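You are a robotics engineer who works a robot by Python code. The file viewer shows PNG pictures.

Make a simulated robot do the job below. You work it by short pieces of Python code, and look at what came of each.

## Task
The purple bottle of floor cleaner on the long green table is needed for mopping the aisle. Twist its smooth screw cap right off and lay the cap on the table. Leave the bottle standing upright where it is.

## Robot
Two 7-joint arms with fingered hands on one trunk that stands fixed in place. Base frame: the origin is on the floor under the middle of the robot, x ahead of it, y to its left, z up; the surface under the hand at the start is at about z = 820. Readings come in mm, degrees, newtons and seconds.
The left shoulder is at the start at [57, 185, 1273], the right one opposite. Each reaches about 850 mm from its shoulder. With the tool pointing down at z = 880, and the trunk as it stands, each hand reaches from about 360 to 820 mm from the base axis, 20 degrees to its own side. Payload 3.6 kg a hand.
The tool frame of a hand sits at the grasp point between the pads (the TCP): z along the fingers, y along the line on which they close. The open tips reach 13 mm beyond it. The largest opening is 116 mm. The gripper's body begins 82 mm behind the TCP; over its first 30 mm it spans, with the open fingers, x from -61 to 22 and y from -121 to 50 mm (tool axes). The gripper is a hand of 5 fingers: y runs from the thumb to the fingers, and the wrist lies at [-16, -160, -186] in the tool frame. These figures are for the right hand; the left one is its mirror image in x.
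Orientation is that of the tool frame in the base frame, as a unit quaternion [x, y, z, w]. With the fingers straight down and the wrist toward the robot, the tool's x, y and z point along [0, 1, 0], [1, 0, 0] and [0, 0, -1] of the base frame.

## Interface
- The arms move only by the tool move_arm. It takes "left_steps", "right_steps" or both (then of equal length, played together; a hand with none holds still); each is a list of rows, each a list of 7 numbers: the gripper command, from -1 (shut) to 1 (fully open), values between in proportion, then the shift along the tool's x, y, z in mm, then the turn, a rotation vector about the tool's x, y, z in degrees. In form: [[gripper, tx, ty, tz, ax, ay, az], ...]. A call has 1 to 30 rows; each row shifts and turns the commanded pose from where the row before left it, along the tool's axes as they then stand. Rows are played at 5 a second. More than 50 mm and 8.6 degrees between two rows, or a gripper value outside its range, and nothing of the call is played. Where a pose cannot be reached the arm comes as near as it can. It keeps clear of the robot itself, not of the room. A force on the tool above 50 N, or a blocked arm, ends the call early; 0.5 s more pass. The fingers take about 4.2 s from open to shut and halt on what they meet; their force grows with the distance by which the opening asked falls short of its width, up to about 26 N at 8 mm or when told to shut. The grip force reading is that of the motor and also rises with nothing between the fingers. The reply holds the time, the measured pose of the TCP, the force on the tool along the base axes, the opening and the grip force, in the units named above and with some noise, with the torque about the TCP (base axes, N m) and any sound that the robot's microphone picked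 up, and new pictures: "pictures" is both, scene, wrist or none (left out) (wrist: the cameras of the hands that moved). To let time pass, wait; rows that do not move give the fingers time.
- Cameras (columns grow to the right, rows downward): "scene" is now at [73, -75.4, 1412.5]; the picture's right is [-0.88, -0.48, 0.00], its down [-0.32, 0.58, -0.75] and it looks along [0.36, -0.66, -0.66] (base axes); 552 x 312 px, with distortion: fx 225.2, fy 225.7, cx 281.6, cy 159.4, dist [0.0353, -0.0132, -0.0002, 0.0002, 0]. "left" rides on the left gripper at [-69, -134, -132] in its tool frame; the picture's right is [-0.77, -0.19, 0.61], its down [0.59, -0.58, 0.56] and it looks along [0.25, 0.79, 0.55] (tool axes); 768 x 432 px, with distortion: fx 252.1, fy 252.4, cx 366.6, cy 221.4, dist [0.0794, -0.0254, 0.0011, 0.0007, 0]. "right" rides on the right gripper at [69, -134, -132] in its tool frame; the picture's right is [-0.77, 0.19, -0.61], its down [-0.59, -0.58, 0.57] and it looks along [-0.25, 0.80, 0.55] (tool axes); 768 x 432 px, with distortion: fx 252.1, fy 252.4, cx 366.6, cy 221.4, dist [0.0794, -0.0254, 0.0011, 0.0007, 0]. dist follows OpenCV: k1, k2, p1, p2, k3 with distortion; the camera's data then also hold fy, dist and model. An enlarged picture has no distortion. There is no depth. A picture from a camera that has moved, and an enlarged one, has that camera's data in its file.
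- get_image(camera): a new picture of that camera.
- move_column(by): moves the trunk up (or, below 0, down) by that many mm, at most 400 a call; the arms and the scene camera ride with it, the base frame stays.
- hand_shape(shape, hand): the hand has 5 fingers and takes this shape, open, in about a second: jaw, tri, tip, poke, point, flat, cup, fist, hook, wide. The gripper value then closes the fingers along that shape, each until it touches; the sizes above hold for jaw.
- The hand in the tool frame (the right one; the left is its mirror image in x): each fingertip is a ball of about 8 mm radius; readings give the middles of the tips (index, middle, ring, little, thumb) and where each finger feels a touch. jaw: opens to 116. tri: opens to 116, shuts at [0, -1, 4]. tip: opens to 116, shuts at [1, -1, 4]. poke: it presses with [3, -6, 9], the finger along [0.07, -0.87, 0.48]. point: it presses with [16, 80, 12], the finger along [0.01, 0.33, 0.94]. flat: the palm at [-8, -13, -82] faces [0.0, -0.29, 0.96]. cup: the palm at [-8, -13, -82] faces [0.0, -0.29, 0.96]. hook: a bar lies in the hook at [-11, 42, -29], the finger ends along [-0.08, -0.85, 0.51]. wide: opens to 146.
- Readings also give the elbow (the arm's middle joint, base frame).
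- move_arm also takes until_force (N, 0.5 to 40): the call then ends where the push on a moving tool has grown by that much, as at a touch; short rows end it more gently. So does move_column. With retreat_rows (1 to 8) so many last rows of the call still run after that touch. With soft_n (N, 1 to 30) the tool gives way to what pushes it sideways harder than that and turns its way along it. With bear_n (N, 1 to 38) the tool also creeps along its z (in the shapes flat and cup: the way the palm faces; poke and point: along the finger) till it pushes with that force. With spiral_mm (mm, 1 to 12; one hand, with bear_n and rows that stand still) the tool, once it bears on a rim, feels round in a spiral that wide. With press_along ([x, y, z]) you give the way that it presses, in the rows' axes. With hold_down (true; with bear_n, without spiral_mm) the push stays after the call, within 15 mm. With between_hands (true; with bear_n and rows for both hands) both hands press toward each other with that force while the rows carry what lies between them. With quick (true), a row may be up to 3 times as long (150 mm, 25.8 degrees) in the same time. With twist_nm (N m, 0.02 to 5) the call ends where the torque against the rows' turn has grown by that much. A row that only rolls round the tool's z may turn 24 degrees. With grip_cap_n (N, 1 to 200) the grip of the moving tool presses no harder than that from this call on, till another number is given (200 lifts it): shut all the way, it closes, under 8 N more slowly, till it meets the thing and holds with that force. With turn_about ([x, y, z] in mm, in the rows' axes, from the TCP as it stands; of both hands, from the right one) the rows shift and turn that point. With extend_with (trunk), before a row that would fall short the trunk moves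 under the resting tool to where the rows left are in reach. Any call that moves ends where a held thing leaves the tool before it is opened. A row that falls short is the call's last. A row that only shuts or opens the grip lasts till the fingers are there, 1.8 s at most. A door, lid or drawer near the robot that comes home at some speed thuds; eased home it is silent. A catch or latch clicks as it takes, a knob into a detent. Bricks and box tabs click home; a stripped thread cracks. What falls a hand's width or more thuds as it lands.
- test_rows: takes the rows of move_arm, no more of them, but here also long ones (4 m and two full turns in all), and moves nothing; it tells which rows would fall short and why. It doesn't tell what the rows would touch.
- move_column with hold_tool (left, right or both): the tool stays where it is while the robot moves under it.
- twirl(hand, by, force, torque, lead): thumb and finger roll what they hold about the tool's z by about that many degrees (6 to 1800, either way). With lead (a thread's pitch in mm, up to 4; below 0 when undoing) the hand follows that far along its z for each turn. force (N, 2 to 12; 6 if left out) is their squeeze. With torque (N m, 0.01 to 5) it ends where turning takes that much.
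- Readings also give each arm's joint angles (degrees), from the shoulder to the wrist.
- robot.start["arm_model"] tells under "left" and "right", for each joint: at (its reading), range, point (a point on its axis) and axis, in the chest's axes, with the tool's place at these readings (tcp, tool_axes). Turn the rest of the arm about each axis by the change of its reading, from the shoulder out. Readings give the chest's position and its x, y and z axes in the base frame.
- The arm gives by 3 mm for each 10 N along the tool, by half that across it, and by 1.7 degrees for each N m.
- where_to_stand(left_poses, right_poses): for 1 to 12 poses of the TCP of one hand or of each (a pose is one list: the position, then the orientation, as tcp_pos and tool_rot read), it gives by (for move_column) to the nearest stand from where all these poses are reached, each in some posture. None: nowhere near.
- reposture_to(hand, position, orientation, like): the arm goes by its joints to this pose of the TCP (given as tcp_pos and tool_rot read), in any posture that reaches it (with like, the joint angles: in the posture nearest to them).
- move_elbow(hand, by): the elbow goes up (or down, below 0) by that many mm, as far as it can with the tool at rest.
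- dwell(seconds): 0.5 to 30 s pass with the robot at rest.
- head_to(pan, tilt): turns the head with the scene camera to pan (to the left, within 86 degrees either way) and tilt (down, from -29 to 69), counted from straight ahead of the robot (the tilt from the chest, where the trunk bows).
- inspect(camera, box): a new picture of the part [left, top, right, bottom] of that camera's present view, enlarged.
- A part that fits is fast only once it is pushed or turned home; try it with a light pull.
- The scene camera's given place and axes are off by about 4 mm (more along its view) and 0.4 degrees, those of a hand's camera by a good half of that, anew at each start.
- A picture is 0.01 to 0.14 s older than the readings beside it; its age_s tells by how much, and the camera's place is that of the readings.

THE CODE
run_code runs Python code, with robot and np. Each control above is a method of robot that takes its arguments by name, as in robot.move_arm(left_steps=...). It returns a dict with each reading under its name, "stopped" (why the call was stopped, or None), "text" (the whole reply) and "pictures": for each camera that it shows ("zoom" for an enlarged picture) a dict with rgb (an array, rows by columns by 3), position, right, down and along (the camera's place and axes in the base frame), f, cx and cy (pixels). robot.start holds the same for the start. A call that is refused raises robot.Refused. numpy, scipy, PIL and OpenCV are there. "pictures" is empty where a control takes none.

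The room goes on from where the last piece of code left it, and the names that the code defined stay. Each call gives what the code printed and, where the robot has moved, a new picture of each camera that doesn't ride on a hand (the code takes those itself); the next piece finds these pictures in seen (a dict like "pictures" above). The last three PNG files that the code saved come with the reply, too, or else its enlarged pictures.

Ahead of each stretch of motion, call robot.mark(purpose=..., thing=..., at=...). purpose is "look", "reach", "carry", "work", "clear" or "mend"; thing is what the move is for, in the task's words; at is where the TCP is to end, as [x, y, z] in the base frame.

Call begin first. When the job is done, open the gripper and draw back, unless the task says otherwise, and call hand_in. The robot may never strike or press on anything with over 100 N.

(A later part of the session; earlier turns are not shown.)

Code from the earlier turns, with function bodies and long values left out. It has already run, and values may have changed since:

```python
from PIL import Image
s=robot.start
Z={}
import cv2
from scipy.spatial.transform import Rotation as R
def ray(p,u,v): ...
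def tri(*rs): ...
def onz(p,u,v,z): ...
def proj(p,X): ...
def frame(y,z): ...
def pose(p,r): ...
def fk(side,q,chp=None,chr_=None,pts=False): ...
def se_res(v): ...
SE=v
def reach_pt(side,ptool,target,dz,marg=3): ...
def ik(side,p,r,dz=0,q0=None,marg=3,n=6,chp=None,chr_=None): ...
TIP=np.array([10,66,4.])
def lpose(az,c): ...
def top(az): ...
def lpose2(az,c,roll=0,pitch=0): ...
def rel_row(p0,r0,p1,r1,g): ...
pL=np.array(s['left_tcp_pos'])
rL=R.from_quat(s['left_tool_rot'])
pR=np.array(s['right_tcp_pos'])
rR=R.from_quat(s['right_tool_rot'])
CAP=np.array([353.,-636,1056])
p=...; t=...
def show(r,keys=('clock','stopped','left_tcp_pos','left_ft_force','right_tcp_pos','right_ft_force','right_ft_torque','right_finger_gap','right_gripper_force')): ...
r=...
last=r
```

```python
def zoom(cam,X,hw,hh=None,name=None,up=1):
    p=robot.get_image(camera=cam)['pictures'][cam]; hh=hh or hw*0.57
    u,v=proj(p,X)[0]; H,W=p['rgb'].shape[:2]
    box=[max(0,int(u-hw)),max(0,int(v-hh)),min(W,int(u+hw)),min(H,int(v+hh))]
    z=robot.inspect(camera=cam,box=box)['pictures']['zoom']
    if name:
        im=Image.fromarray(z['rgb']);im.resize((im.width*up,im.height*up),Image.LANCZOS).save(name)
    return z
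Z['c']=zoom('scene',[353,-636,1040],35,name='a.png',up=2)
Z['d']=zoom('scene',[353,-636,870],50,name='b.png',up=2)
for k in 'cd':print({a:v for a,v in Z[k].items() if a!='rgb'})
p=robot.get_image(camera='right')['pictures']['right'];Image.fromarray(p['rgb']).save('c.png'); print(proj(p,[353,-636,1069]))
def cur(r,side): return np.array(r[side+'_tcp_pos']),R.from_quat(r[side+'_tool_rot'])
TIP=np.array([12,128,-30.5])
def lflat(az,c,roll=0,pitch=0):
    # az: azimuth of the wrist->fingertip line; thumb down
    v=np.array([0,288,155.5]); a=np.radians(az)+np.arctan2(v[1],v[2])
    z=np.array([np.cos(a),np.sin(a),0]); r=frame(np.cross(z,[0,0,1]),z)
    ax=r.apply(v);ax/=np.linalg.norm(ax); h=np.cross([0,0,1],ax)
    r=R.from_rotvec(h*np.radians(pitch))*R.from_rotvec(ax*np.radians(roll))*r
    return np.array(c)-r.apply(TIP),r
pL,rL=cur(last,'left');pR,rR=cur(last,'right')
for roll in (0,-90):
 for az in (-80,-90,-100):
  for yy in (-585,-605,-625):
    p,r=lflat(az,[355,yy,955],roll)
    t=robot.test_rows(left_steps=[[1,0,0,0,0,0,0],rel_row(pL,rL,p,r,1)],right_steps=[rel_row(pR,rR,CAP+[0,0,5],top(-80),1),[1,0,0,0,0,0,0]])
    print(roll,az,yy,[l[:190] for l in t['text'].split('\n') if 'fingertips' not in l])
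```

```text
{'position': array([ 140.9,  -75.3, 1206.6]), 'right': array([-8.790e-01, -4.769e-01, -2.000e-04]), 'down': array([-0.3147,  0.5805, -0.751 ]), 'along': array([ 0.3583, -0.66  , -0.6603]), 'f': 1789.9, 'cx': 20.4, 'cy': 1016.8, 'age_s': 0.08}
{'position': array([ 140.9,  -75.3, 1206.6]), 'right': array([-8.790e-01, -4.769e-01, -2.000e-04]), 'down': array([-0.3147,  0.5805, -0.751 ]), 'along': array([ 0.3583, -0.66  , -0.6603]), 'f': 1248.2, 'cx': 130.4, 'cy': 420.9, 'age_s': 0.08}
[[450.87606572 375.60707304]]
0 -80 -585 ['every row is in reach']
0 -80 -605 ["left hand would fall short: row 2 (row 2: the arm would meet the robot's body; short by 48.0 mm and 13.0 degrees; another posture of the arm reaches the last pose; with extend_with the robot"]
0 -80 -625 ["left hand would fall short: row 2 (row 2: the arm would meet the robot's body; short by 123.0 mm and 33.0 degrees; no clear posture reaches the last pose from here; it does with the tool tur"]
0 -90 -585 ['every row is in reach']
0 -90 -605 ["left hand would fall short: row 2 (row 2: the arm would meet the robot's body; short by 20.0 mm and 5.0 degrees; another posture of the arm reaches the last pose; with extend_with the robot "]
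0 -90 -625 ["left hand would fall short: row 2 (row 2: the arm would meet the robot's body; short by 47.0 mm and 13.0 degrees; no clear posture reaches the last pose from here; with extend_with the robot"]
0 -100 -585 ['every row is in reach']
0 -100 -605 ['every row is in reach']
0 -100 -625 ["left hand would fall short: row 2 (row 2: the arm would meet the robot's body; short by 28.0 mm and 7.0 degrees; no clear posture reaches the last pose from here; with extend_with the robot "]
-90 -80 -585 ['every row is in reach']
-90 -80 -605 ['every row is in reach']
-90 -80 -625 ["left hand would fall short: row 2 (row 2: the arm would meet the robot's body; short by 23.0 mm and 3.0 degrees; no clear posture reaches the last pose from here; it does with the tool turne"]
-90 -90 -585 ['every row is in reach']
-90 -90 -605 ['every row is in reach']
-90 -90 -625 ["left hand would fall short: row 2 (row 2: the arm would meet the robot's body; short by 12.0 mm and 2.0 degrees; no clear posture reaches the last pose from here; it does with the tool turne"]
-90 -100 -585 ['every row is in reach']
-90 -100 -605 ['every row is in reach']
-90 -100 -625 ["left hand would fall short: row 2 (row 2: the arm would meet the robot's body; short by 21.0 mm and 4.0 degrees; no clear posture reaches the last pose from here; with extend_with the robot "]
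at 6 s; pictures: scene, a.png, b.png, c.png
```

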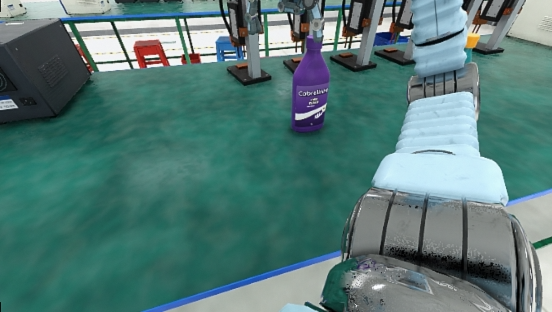

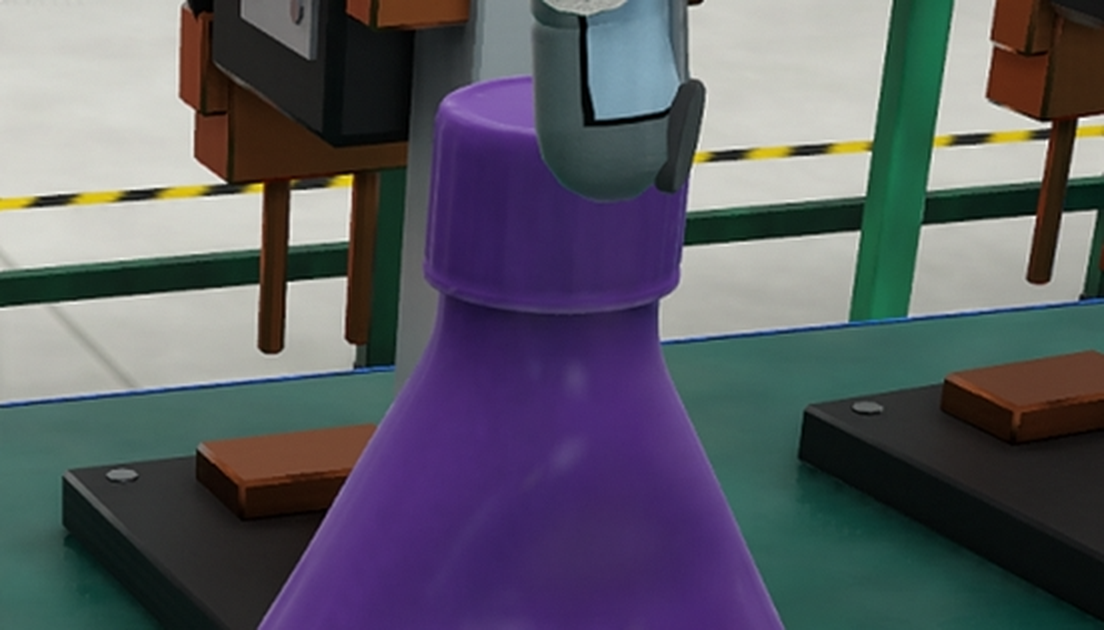

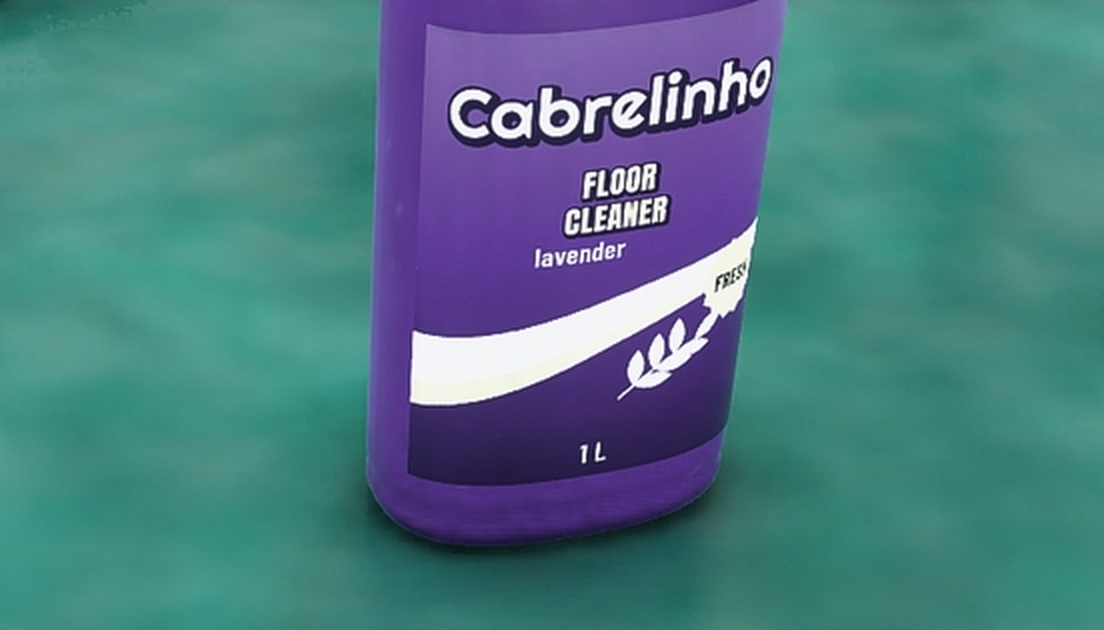

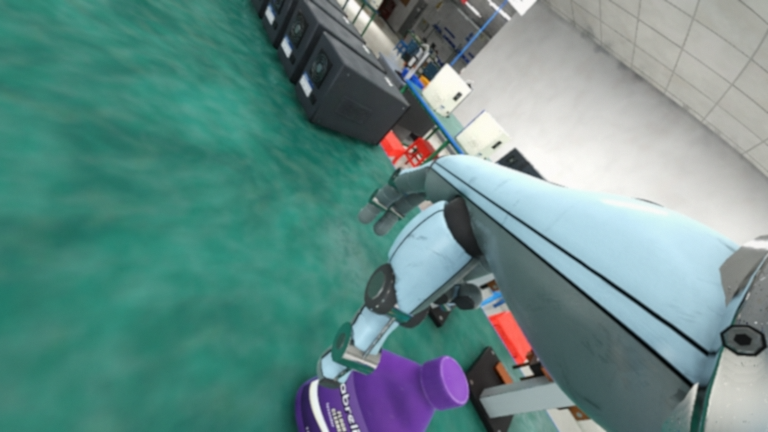

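```python
Z['e']=zoom('right',[351,-636,1060],64,name='a.png')
print({a:v for a,v in Z['e'].items() if a!='rgb'})
from scipy.spatial.transform import Slerp
from scipy.interpolate import CubicSpline
def path(p0,r0,way,r1,n,g0,g1,rot_end=1.0,delay=0,tail=0):
    pts=np.array([p0]+list(way),float); d=np.r_[0,np.cumsum(np.linalg.norm(np.diff(pts,axis=0),axis=1)+1e-6)]; d/=d[-1]
    cs=CubicSpline(d,pts,bc_type='natural'); sl=Slerp([0,1],R.concatenate([r0,r1]))
    rows=[];pp,rr=np.array(p0,float),r0;poses=[]
    for i in range(1,n+1):
        t=np.clip((i-delay)/(n-delay-tail),0,1); u=0.5*t+0.5*(3*t*t-2*t**3)
        p=cs(u);r=sl(min(1,u/rot_end)); rows.append(rel_row(pp,rr,p,r,g0+(g1-g0)*u));pp,rr=p,r;poses.append((p,r))
    return rows,poses
def mx(rows):a=np.array(rows);return np.linalg.norm(a[:,1:4],axis=1).max().round(1),np.linalg.norm(a[:,4:],axis=1).max().round(1)
def tt(**k): return [l[:260] for l in robot.test_rows(**k)['text'].split('\n') if 'fingertips' not in l]
pL1,rL1=lflat(-98,[352,-548,957],0,3)
print(pL1,np.degrees((rL.inv()*rL1).magnitude()))
Lrows,Lp=path(pL,rL,[[530,-290,1030],pL1],rL1,22,1,1)
for az0 in (-100,-115,-130):
    Rrows,Rp=path(pR,rR,[[352,-636,1097]],top(az0),22,1,0.35,tail=4)
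    print(az0,mx(Lrows),mx(Rrows),tt(left_steps=Lrows,right_steps=Rrows))
    pL2,rL2=lflat(-98,[360,-590,957],0,3)
    print(tt(left_steps=Lrows+[rel_row(pL1,rL1,pL2,rL2,1)]+[[1,0,0,0,0,0,0]]*7,right_steps=Rrows+[[.35,0,0,36,0,0,0]]+[[.35,0,0,0,0,0,-22]]*7))
for (p,r),(p2,r2) in zip(Lp[::3],Rp[::3]): print(p.round(),'tip',(p+r.apply(TIP)).round(),'cam',(p+r.apply([-69,-134,-132])).round(),'wrist',(p+r.apply([16,-160,-186])).round(),'R',p2.round())
```

```text
{'position': array([ 224.7, -426.6, 1240.6]), 'right': array([ 0.1877, -0.7693,  0.6108]), 'down': array([-0.5755, -0.59  , -0.5663]), 'along': array([ 0.796 , -0.2452, -0.5535]), 'f': 1566.2, 'cx': -73.9, 'cy': -727.9, 'age_s': 0.099}
[ 452.5250994  -462.52445247  950.15272574] 144.37845655814206
-100 (np.float64(24.8), np.float64(8.2)) (np.float64(9.8), np.float64(6.9)) ['right hand would fall short: row 17, 18 (row 17: joint 1, 6 at its end (1 is at the shoulder); short by 5.0 mm and 4.0 degrees; another posture of the arm reaches the last pose; with extend_with the robot looks for a place from which the rows are in reach)']
['right hand would fall short: row 17, 18, 19, 20, 21, 22, 30 (row 17: joint 1, 6 at its end (1 is at the shoulder); short by 5.0 mm and 4.0 degrees; no clear posture reaches the last pose from here; it does with the tool turned by [-30.0, -5.0, 0.0] degrees abo']
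-115 (np.float64(24.8), np.float64(8.2)) (np.float64(9.8), np.float64(8.0)) ['right hand would fall short: row 14, 15, 16, 17, 18 (row 14: joint 1, 6 at its end (1 is at the shoulder); short by 7.0 mm and 7.0 degrees; another posture of the arm reaches the last pose; with extend_with the robot looks for a place from which the rows are i']
['right hand would fall short: row 14, 15, 16, 17, 18, 19, 20, 21, 22, 23, 24, 30 (row 14: joint 1, 6 at its end (1 is at the shoulder); short by 7.0 mm and 7.0 degrees; the last pose is in reach with the trunk moved by 50.0 mm; with extend_with the robot looks ']
-130 (np.float64(24.8), np.float64(8.2)) (np.float64(9.8), np.float64(9.0)) ['right hand would fall short: row 12, 13, 14, 15, 16, 17, 18, 19, 20, 21, 22 (row 12: joint 1, 6 at its end (1 is at the shoulder); short by 7.0 mm and 8.0 degrees; another posture of the arm reaches the last pose; with extend_with the robot looks for a place f']
['right hand would fall short: row 12, 13, 14, 15, 16, 17, 18, 19, 20, 21, 22, 23, 24 (row 12: joint 1, 6 at its end (1 is at the shoulder); short by 7.0 mm and 8.0 degrees; another posture of the arm reaches the last pose; with extend_with the robot looks for a']
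[ 586. -117. 1161.] tip [ 713. -111. 1196.] cam [ 444. -183. 1286.] wrist [ 420.  -98. 1341.] R [ 359. -500. 1109.]
[ 576. -153. 1130.] tip [ 693. -175. 1187.] cam [ 404. -200. 1222.] wrist [ 385. -117. 1281.] R [ 358. -520. 1107.]
[ 561. -202. 1091.] tip [ 653. -258. 1168.] cam [ 366. -212. 1136.] wrist [ 353. -132. 1201.] R [ 357. -546. 1105.]
[ 542. -258. 1050.] tip [ 591. -346. 1136.] cam [ 346. -215. 1044.] wrist [ 336. -142. 1118.] R [ 355. -575. 1102.]
[ 518. -318. 1014.] tip [ 516. -425. 1091.] cam [ 351. -218.  968.] wrist [ 340. -153. 1048.] R [ 354. -603. 1100.]
[ 493. -377.  986.] tip [ 443. -486. 1041.] cam [ 375. -229.  919.] wrist [ 358. -172. 1005.] R [ 353. -626. 1098.]
[ 469. -427.  964.] tip [ 386. -526.  993.] cam [ 404. -250.  897.] wrist [ 380. -199.  984.] R [ 352. -636. 1097.]
[ 453. -463.  950.] tip [ 352. -548.  957.] cam [ 426. -273.  891.] wrist [ 397. -225.  978.] R [ 352. -636. 1097.]
at 6 s; pictures: scene, a.png
```

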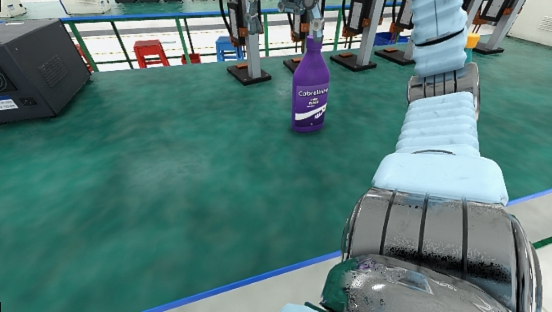

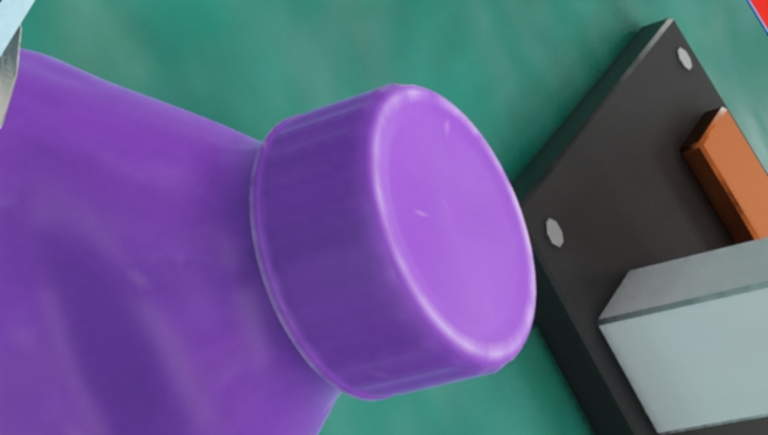

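```python
rs=[ray(Z['a'],546/2,107/2),ray(Z['r'],631,268),ray(Z['e'],456,221),ray(Z['c'],564/2,103/2)]
print(tri(*rs)); print(tri(rs[1],rs[2])); print(tri(rs[0],rs[3]))
for az0 in (-85,-90):
    Rrows,Rp=path(pR,rR,[[351,-636,1094]],top(az0),22,1,0.35,tail=5)
    print(az0,mx(Lrows),mx(Rrows),tt(left_steps=Lrows,right_steps=Rrows))
    print(tt(left_steps=Lrows+[rel_row(pL1,rL1,pL2,rL2,1)]+[[1,0,0,0,0,0,0]]*6,right_steps=Rrows+[[.35,0,0,33,0,0,0]]+[[.35,0,0,0,0,0,-20]]*6))
```

```text
(array([ 353.57845576, -637.81535565, 1068.64959673]), [np.float64(2.9389611164741885), np.float64(2.885303647486123), np.float64(3.6031932372795845), np.float64(2.704767245896849)])
(array([ 345.46732696, -629.55272659, 1078.1164916 ]), [np.float64(0.5385500870779816), np.float64(0.5385500870779083)])
(array([ 354.85682974, -633.80386605, 1069.84583882]), [np.float64(0.04072199925765942), np.float64(0.040721999257551995)])
-85 (np.float64(24.8), np.float64(8.2)) (np.float64(10.4), np.float64(6.2)) ['every row is in reach']
['every row is in reach']
-90 (np.float64(24.8), np.float64(8.2)) (np.float64(10.4), np.float64(6.6)) ['every row is in reach']
['every row is in reach']
at 6 s; pictures: scene
```

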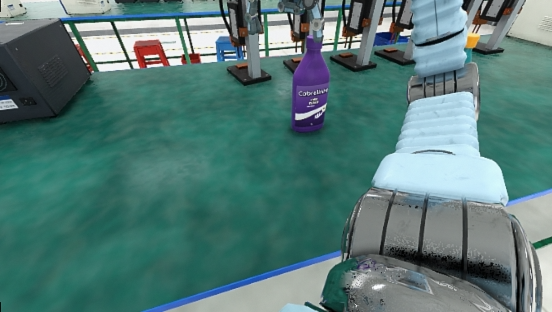

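```python
Rrows,Rp=path(pR,rR,[[352,-636,1098]],top(-88),22,1,0.35,tail=5)
t=tt(left_steps=Lrows,right_steps=Rrows);print(t)
if t==['every row is in reach']:
    robot.mark(purpose='reach',thing='purple bottle and its cap',at=[353,-636,1061])
    last=robot.move_arm(left_steps=Lrows,right_steps=Rrows,pictures='wrist'); print(last['text'])
    for c in ('left','right'):
        im=Image.fromarray(last['pictures'][c]['rgb']);im.resize((1152,648),Image.LANCZOS).save(c+'.png')
```

```text
['every row is in reach']
clock: 11.5
left_tcp_pos: [452.7, -462.9, 948.5]
left_tool_rot: [0.675, -0.241, 0.667, 0.203]
left_ft_force: [-0.9, -0.3, -0.2]
left_ft_torque: [0.04, -0.02, -0.01]
left_finger_gap: 0.1
left_gripper_force: 0.1
left_shape: flat
left_fingertips: [[-13.2, 115.1, -36.1], [12.1, 128.0, -30.3], [35.9, 116.1, -34.9], [60.5, 83.4, -41.3], [-41.3, 50.9, -62.2]]
left_joint angles: [107.6, 2.4, -89.5, 76.7, -45.9, -17.2, 51.0]
left_elbow: [395.8, 54.1, 1056.5]
right_tcp_pos: [352.1, -635.8, 1097.0]
right_tool_rot: [1.0, 0.019, 0.001, 0.0]
right_ft_force: [-0.9, -0.4, -0.7]
right_ft_torque: [-0.03, 0.0, -0.01]
right_finger_gap: 78.0
right_gripper_force: 0.1
right_shape: tri
right_fingertips: [[9.3, 47.4, 4.7], [-9.7, 47.0, 4.4], [-26.1, -27.8, -50.7], [-36.1, -29.1, -60.1], [-0.5, -47.7, 5.5]]
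right_joint angles: [-41.4, 98.9, 85.0, 95.7, 52.8, -115.2, 71.9]
right_elbow: [83.9, -495.8, 1129.8]
left joints allow a turn about the tool's z of: [10.0, -10.0]
right joints allow a turn about the tool's z of: [0.0, -110.0]
trunk travel left (down, up): [-242.0, 520.0]
chest position: [66.3, -0.3, 1051.4]
chest axes: [[0.9753, 0.0001, -0.2207], [0.0, 1.0, 0.0006], [0.2207, -0.0006, 0.9753]]
head pan, tilt: [-61.5, 41.3]
at 12 s; pictures: scene, left.png, right.png
```

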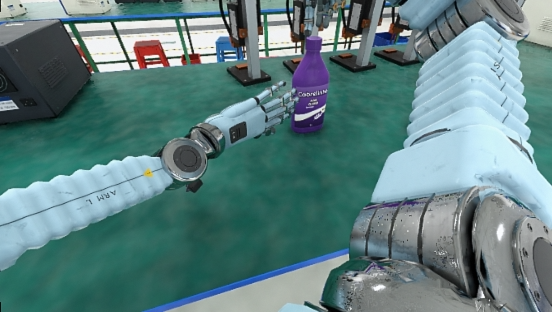

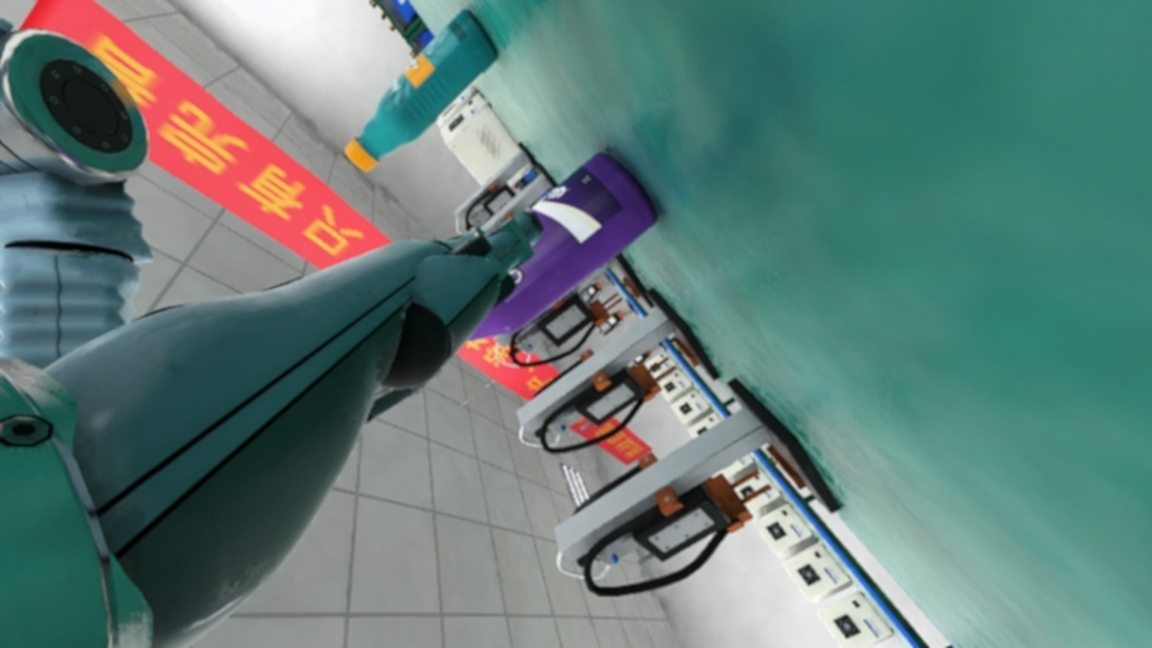

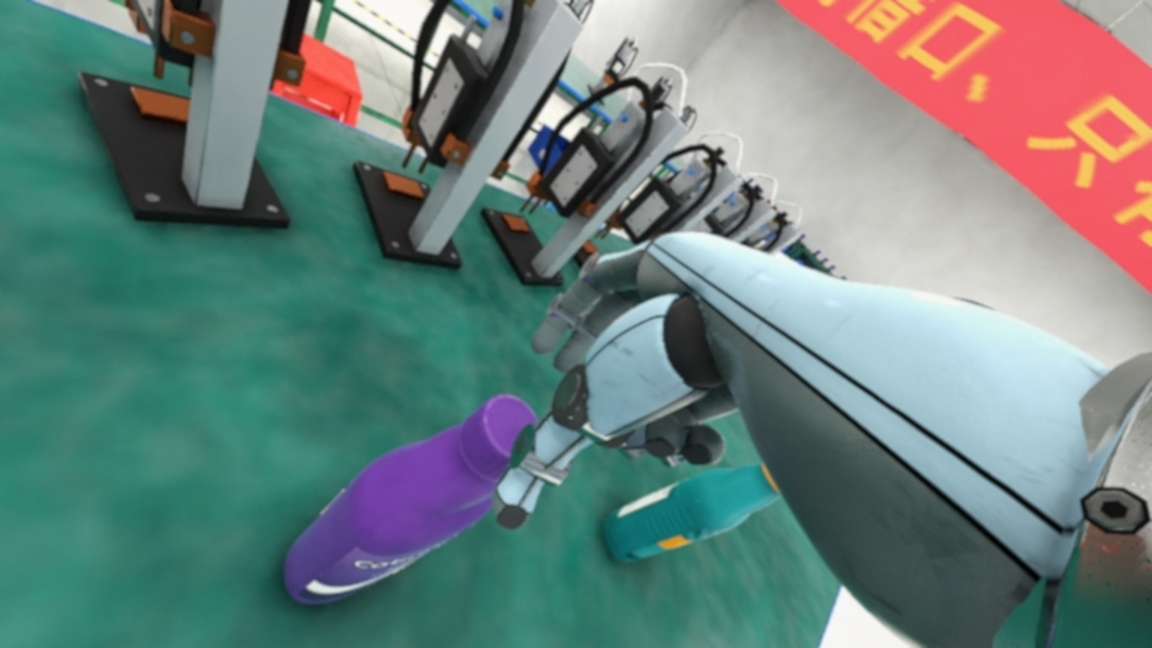

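```python
def circ(c,r,n=40): a=np.linspace(0,2*np.pi,n,endpoint=False); return np.array(c)+np.stack([r*np.cos(a),r*np.sin(a),0*a],1)
def se(z,v=None,n=50):
    cx,cy,th,a,b,m=SE if v is None else v; t=np.linspace(0,2*np.pi,n,endpoint=False)
    u=a*np.sign(np.cos(t))*np.abs(np.cos(t))**(2/m); w=b*np.sign(np.sin(t))*np.abs(np.sin(t))**(2/m)
    return np.stack([cx+u*np.cos(th)-w*np.sin(th),cy+u*np.sin(th)+w*np.cos(th),z+0*t],1)
def overlay(z,sets,name,up=2):
    im=cv2.resize(np.ascontiguousarray(z['rgb']),None,fx=up,fy=up,interpolation=cv2.INTER_CUBIC)
    for X,col in sets:
        for u,v in proj(z,X): cv2.circle(im,(int(round((u+.5)*up-.5)),int(round((v+.5)*up-.5))),2,col,-1)
    Image.fromarray(im).save(name)
def tips(r,side): p,q=cur(r,side); return p+q.apply(np.array(r[side+'_fingertips']))
C=np.array([353.5,-637,1069])
Z['f']=zoom('right',C,64); Z['g']=zoom('scene',C+[0,0,5],46); Z['h']=zoom('left',[353,-636,860],80)
S=[(circ(C,19.8),(255,255,0)),(circ(C-[0,0,24],19.8),(0,255,255)),(tips(last,'right'),(255,0,0)),(se(821),(255,255,0))]
overlay(Z['f'],S,'a.png',1.5);overlay(Z['g'],S,'b.png');overlay(Z['h'],S,'c.png',1.5)
```

```text
at 12 s; pictures: a.png, b.png, c.png
```

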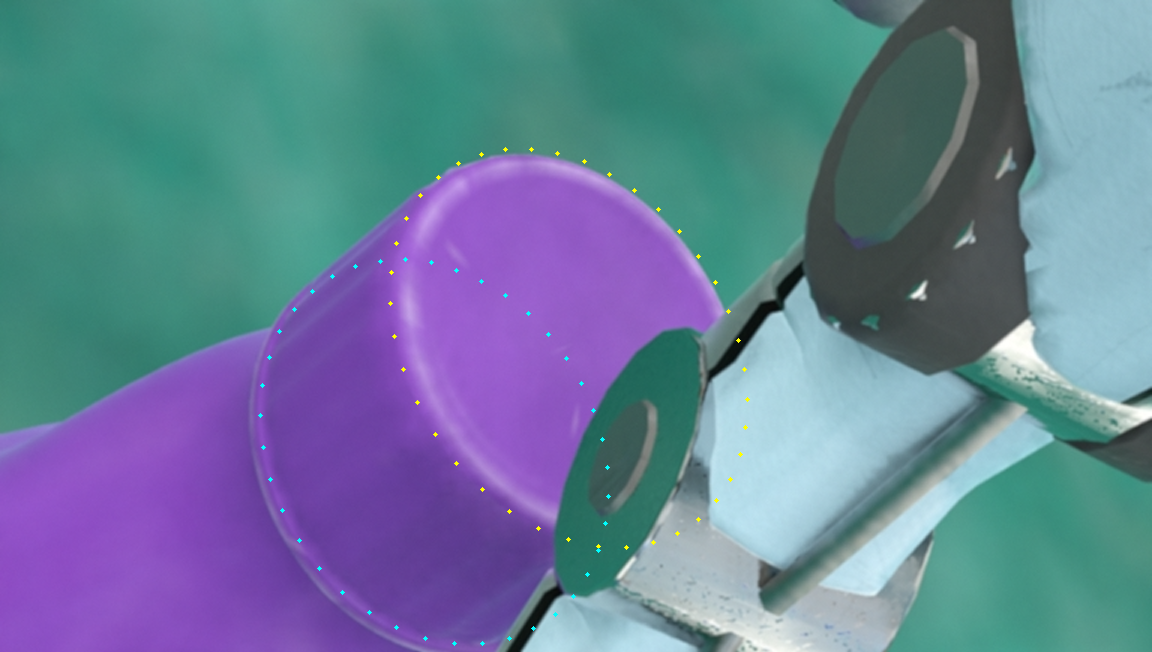

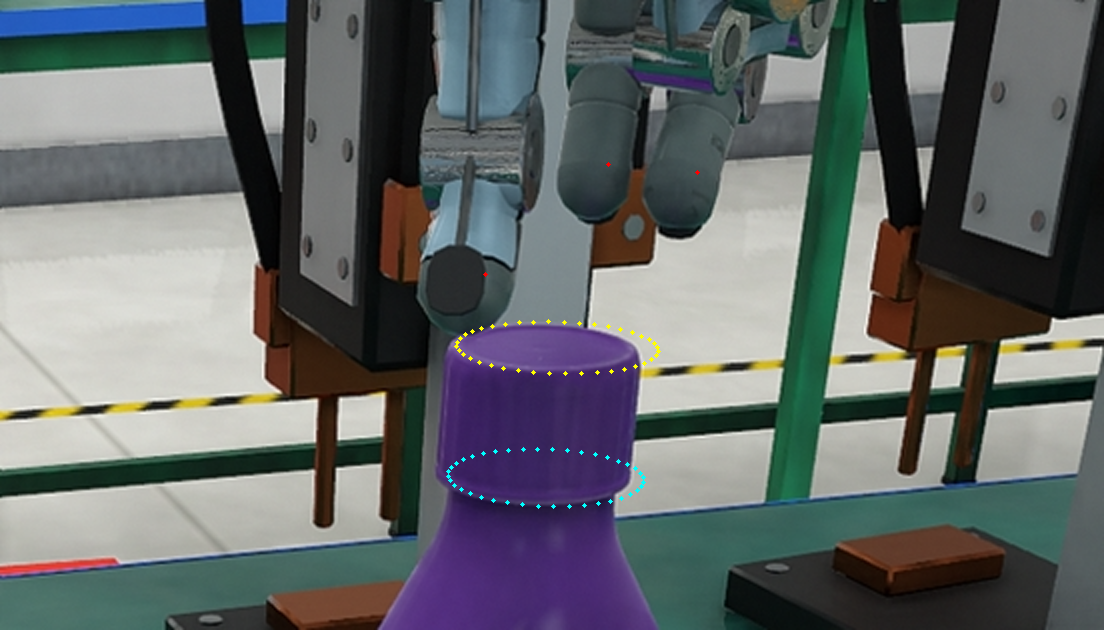

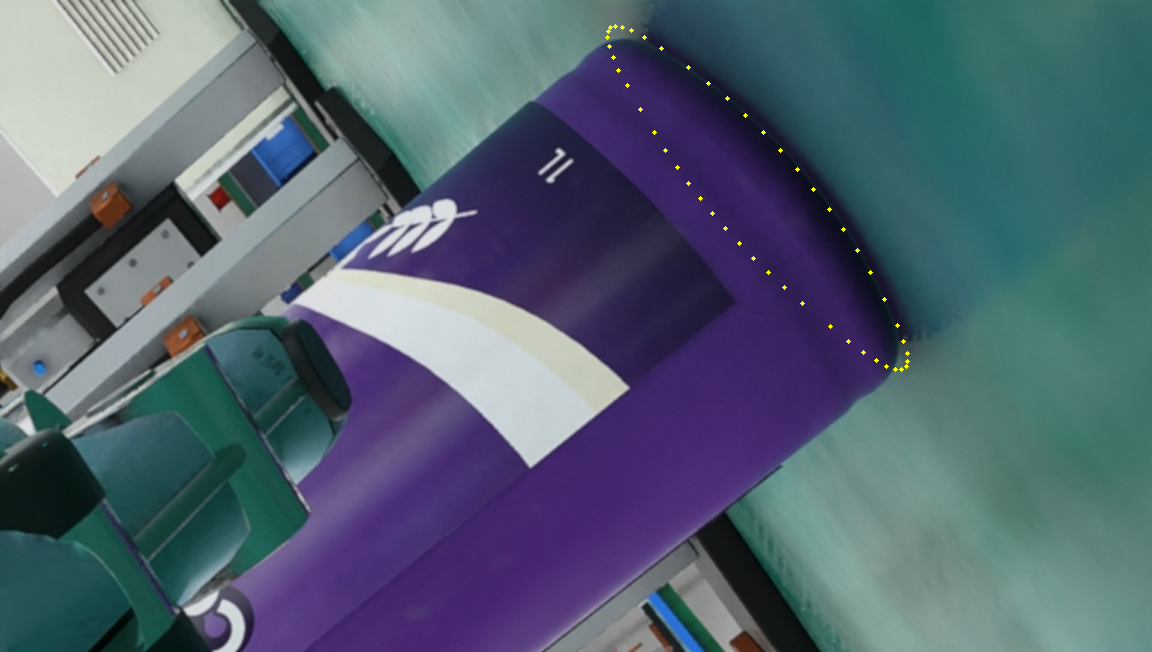

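```python
C=np.array([354.,-636.2,1070]); G=np.array([354.,-636.2,1062.5])
SE2=SE.copy();SE2[:2]=[354,-635.5]
O=se(957,SE2,720); T=np.roll(O,-1,0)-np.roll(O,1,0); N=np.stack([T[:,1],-T[:,0],0*T[:,0]],1);N/=np.linalg.norm(N,axis=1)[:,None]
i=np.argmax(N@[-0.38,0.925,0]); CP,CN=O[i],N[i]; print(CP,CN,'lever',np.cross(CP-C,CN)[2])
pL,rL=pL1,rL1; pR,rR=Rp[-1]
pL2,rL2=lflat(-98,CP+CN*(8+7),0,3)
Lr,_=path(pL,rL,[pL2],rL2,7,1,1); Rr,Rp=path(pR,rR,[G],top(-88),7,0.35,-0.1,tail=1)
Lr+=[[1,0,0,0,0,0,0]]*4; Rr+=[[-1,0,0,0,0,0,0]]*4
t=tt(left_steps=Lr,right_steps=Rr);print(t)
if t==['every row is in reach']:
    robot.mark(purpose='reach',thing='screw cap',at=G.tolist())
    last=robot.move_arm(left_steps=Lr,right_steps=Rr); print(last['text'])
    zoom('scene',[353,-630,1010],80,name='a.png',up=2); zoom('right',C,100,name='b.png')
```

```text
[ 357.7832236  -592.93077301  957.        ] [-0.38305634  0.92372498 -0.        ] lever 20.069209732695466
['every row is in reach']
clock: 15.2
left_tcp_pos: [452.4, -494.3, 948.9]
left_tool_rot: [0.676, -0.24, 0.667, 0.202]
left_ft_force: [-0.6, 0.7, -0.6]
left_mean force: [0.07, -0.09, 0.41]
left_ft_torque: [-0.01, 0.02, 0.01]
left_finger_gap: 0.1
left_gripper_force: 0.1
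left_shape: flat
left_fingertips: [[-13.2, 115.1, -36.1], [12.1, 128.0, -30.3], [35.9, 116.1, -34.9], [60.5, 83.4, -41.3], [-41.3, 50.9, -62.2]]
left_joint angles: [107.1, -3.9, -86.8, 67.2, -49.9, -13.2, 53.2]
left_elbow: [381.0, 27.5, 1044.5]
right_tcp_pos: [353.9, -636.0, 1061.0]
right_tool_rot: [1.0, 0.019, 0.002, 0.004]
right_ft_force: [0.3, -1.7, 0.6]
right_mean force: [-0.14, -1.51, 0.37]
right_ft_torque: [-0.24, 0.0, 0.04]
right_finger_gap: 37.0
right_gripper_force: 26.4
right_shape: tri
right_fingertips: [[8.9, 22.6, 6.2], [-9.2, 23.8, 5.1], [-24.4, -28.0, -61.5], [-37.4, -28.4, -69.2], [0.4, -30.2, 5.6]]
right_touch: [[8.3, 17.8, 4.6], [-8.3, 18.7, 4.9], -, -, [2.2, -18.1, -10.4]]
right_joint angles: [-45.4, 96.1, 83.1, 100.4, 54.1, -111.4, 77.3]
right_elbow: [69.1, -495.4, 1125.7]
left joints allow a turn about the tool's z of: [0.0, -10.0]
right joints allow a turn about the tool's z of: [10.0, -120.0]
trunk travel left (down, up): [-242.0, 520.0]
chest position: [67.6, 0.5, 1049.7]
chest axes: [[0.9749, 0.0001, -0.2224], [0.0, 1.0, 0.0008], [0.2224, -0.0007, 0.9749]]
head pan, tilt: [-61.5, 41.3]
at 15 s; pictures: scene, a.png, b.png
```

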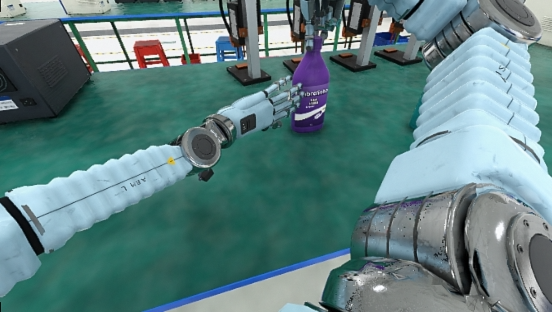

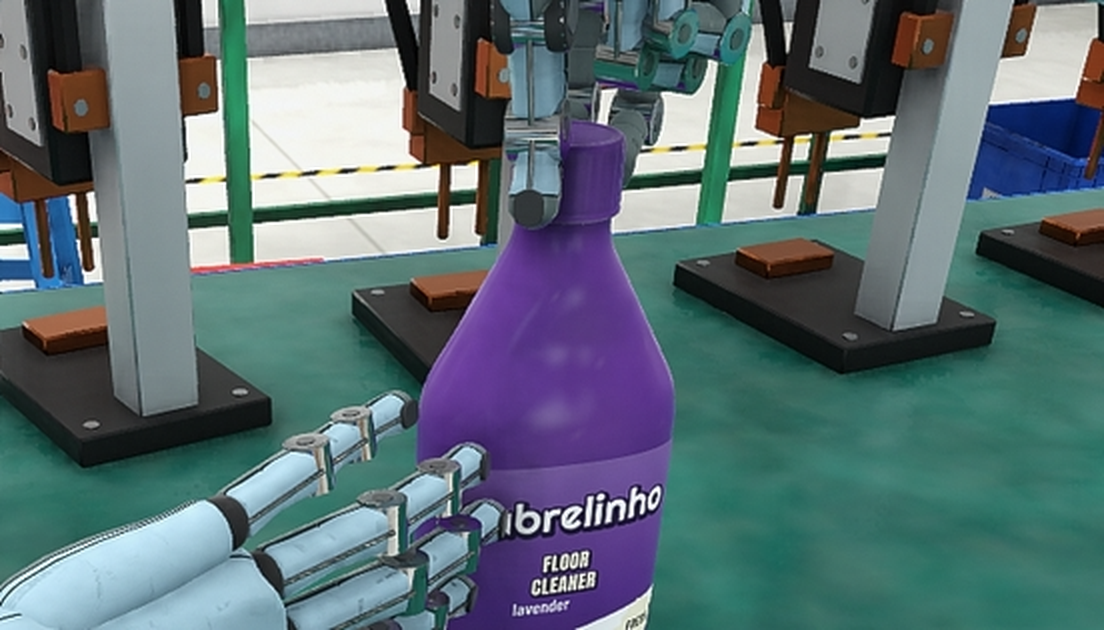

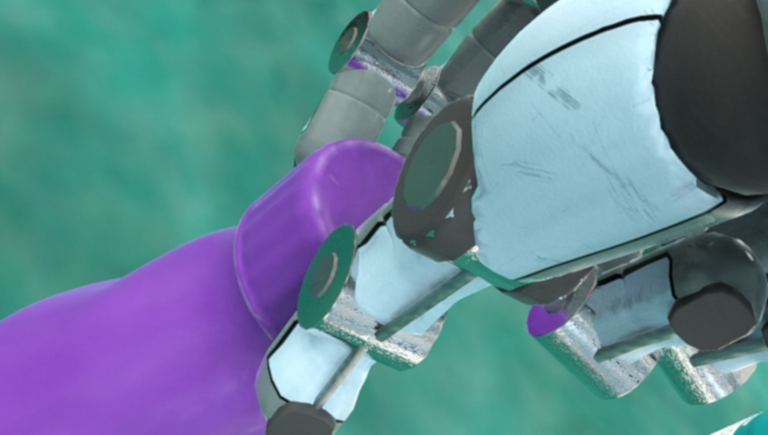

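```python
K=('clock','stopped','left_tcp_pos','left_ft_force','left_mean force','left_touch','right_tcp_pos','right_tool_rot','right_ft_force','right_mean force','right_ft_torque','right_finger_gap','right_touch','sound')
robot.mark(purpose='work',thing='purple bottle (hold it still)',at=[354,-636,1058])
last=robot.move_arm(right_steps=[[-1,0,0,0,0,0,0]]*4,bear_n=12,hold_down=True); show(last,K)
d=rL2.inv().apply(-CN)
last=robot.move_arm(left_steps=[[1,*(d*k),0,0,0] for k in [2.5,2.5,1.5,1.2,1.2,1.2,1.2,1.2,1.2,1.2,1.2]],until_force=4); print(last['text'])
print(tips(last,'left'))
Z['pre']=zoom('scene',[353,-630,950],110,name='a.png',up=2); Z['preL']=zoom('left',[353,-636,860],80,name='b.png')
```

```text
{'clock': 16.3, 'stopped': None, 'left_tcp_pos': [453.2, -492.7, 949.0], 'left_ft_force': [-0.3, -0.6, 0.3], 'left_mean force': [-0.05, -0.03, 0.0], 'left_touch': None, 'right_tcp_pos': [354.9, -635.9, 1061.5], 'right_tool_rot': [1.0, 0.019, 0.004, 0.005], 'right_ft_force': [0.1, -2.6, 11.1], 'right_mean force': [0.05, -2.36, 9.27], 'right_ft_torque': [-0.19, 0.01, 0.0], 'right_finger_gap': 37.0, 'right_touch': [[8.0, 18.1, 5.6], [-8.8, 18.5, 5.0], None, None, [2.3, -18.9, -9.6]], 'sound': None}
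clock: 19.5
left_tcp_pos: [457.9, -505.5, 949.0]
left_tool_rot: [0.675, -0.242, 0.667, 0.204]
left_ft_force: [-0.6, 1.4, -0.6]
left_ft_torque: [0.02, -0.03, -0.19]
left_finger_gap: 0.1
left_gripper_force: 0.1
left_shape: flat
left_fingertips: [[-13.2, 115.1, -36.1], [11.0, 128.0, -30.5], [35.9, 116.1, -34.9], [60.5, 83.4, -41.3], [-41.3, 50.9, -62.2]]
left_touch: [-, [11.7, 132.3, -26.0], -, -, -]
left_joint angles: [103.6, -7.1, -81.2, 61.3, -56.4, -7.4, 53.4]
left_elbow: [371.7, 17.4, 1024.8]
right_tcp_pos: [355.0, -635.8, 1061.5]
right_tool_rot: [1.0, 0.019, 0.004, 0.005]
right_ft_force: [-0.8, -2.9, 11.6]
right_still pressing with: 12
right_ft_torque: [-0.22, 0.0, 0.0]
right_finger_gap: 37.0
right_gripper_force: 25.8
right_shape: tri
right_fingertips: [[8.9, 22.6, 6.2], [-9.2, 23.8, 5.1], [-24.1, -26.1, -64.4], [-38.7, -26.8, -72.1], [-1.2, -30.4, 5.3]]
right_touch: [[7.6, 18.4, 5.0], [-7.5, 18.4, 4.8], -, -, [2.4, -18.8, -10.6]]
right_joint angles: [-45.3, 96.0, 82.8, 100.7, 54.0, -111.1, 77.7]
right_elbow: [69.1, -495.4, 1125.7]
left joints allow a turn about the tool's z of: [0.0, 0.0]
trunk travel left (down, up): [-242.0, 521.0]
chest position: [66.5, 1.1, 1049.7]
chest axes: [[0.9751, 0.0, -0.2219], [-0.0001, 1.0, -0.0002], [0.2219, 0.0002, 0.9751]]
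head pan, tilt: [-61.5, 41.3]
stopped in row 11 (left hand): the force on the tool changed by as much as was asked; the commanded pose now lies on the row's line, as far along as the tool got
[[ 360.18191575 -575.25375869  931.36341419]
 [ 356.79854741 -590.23819369  954.76062613]
 [ 360.24008698 -579.44814779  980.30882987]
 [ 374.52832334 -550.81071556 1006.59863355]
 [ 377.86473687 -506.77284245  907.07057682]]
at 19 s; pictures: scene, a.png, b.png
```

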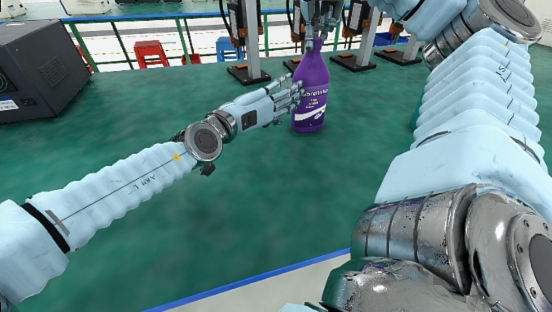

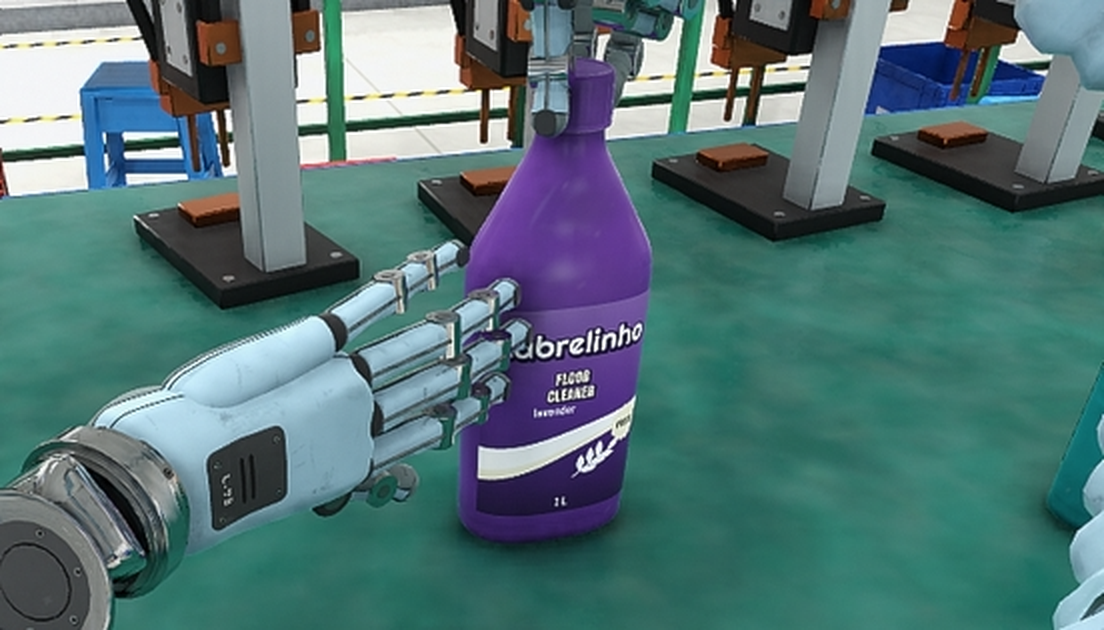

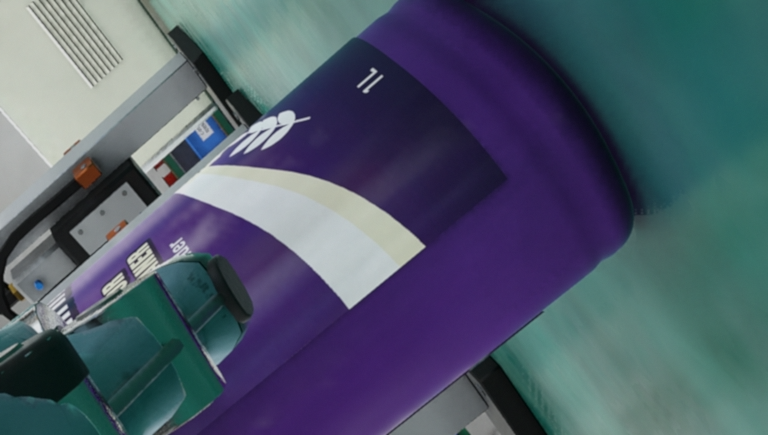

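```python
d=rL2.inv().apply([0.6,-0.8,0])
last=robot.move_arm(left_steps=[[1,*(d*1.2),0,0,0]]*2); show(last,K)
robot.mark(purpose='work',thing='screw cap (twist off)',at=[354,-636,1061])
last=robot.move_arm(right_steps=[[-1,0,0,0,0,0,-3.5]]*6,bear_n=15,hold_down=True); print(last['text'])
Z['t1']=zoom('scene',[353,-630,950],110,name='a.png',up=2); Z['t1L']=zoom('left',[353,-636,860],80,name='b.png'); zoom('right',C,64,name='c.png');
```

```text
{'clock': 20.4, 'stopped': None, 'left_tcp_pos': [458.2, -507.2, 949.7], 'left_ft_force': [-0.1, 5.9, 0.3], 'left_mean force': None, 'left_touch': [None, [11.8, 132.3, -27.1], None, None, None], 'right_tcp_pos': [355.0, -635.9, 1061.5], 'right_tool_rot': [1.0, 0.018, 0.005, 0.005], 'right_ft_force': [-0.7, -4.9, 10.6], 'right_mean force': None, 'right_ft_torque': [-0.23, 0.02, -0.05], 'right_finger_gap': 36.6, 'right_touch': [[7.9, 18.1, 5.4], [-7.7, 18.7, 5.8], None, None, [2.4, -19.1, -10.5]], 'sound': None}
clock: 22.1
left_tcp_pos: [453.8, -508.6, 948.3]
left_tool_rot: [0.673, -0.245, 0.666, 0.209]
left_ft_force: [-2.9, 1.2, 0.5]
left_ft_torque: [-0.05, 0.01, -0.45]
left_finger_gap: 0.1
left_gripper_force: 0.0
left_shape: flat
left_fingertips: [[-13.2, 115.1, -36.1], [12.8, 130.4, -37.3], [35.9, 116.1, -34.9], [60.5, 83.4, -41.3], [-40.6, 51.0, -62.0]]
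left_touch: [-, [11.7, 133.2, -31.4], -, -, -]
left_joint angles: [102.2, -7.9, -79.4, 60.4, -58.4, -5.6, 53.1]
left_elbow: [370.3, 17.6, 1018.4]
right_tcp_pos: [354.3, -636.0, 1061.7]
right_tool_rot: [0.981, 0.195, 0.001, 0.005]
right_ft_force: [2.1, -1.3, 13.3]
right_still pressing with: 15
right_ft_torque: [-0.19, 0.06, -0.36]
right_finger_gap: 36.5
right_gripper_force: 26.5
right_shape: tri
right_fingertips: [[10.2, 23.1, 5.1], [-8.5, 23.5, 5.3], [-25.6, -24.8, -66.2], [-38.7, -26.8, -72.1], [0.6, -28.4, 5.0]]
right_touch: [[8.0, 18.1, 5.3], [-8.5, 18.0, 6.0], -, -, [3.6, -18.8, -9.7]]
right_joint angles: [-42.0, 87.1, 85.2, 105.2, 57.5, -99.8, 58.3]
right_elbow: [30.3, -499.8, 1093.7]
right joints allow a turn about the tool's z of: [30.0, -100.0]
trunk travel left (down, up): [-242.0, 521.0]
chest position: [66.2, 1.5, 1049.7]
chest axes: [[0.9751, -0.0005, -0.2216], [0.0004, 1.0, -0.0007], [0.2216, 0.0006, 0.9751]]
head pan, tilt: [-61.5, 41.3]
at 22 s; pictures: scene, a.png, b.png, c.png
```

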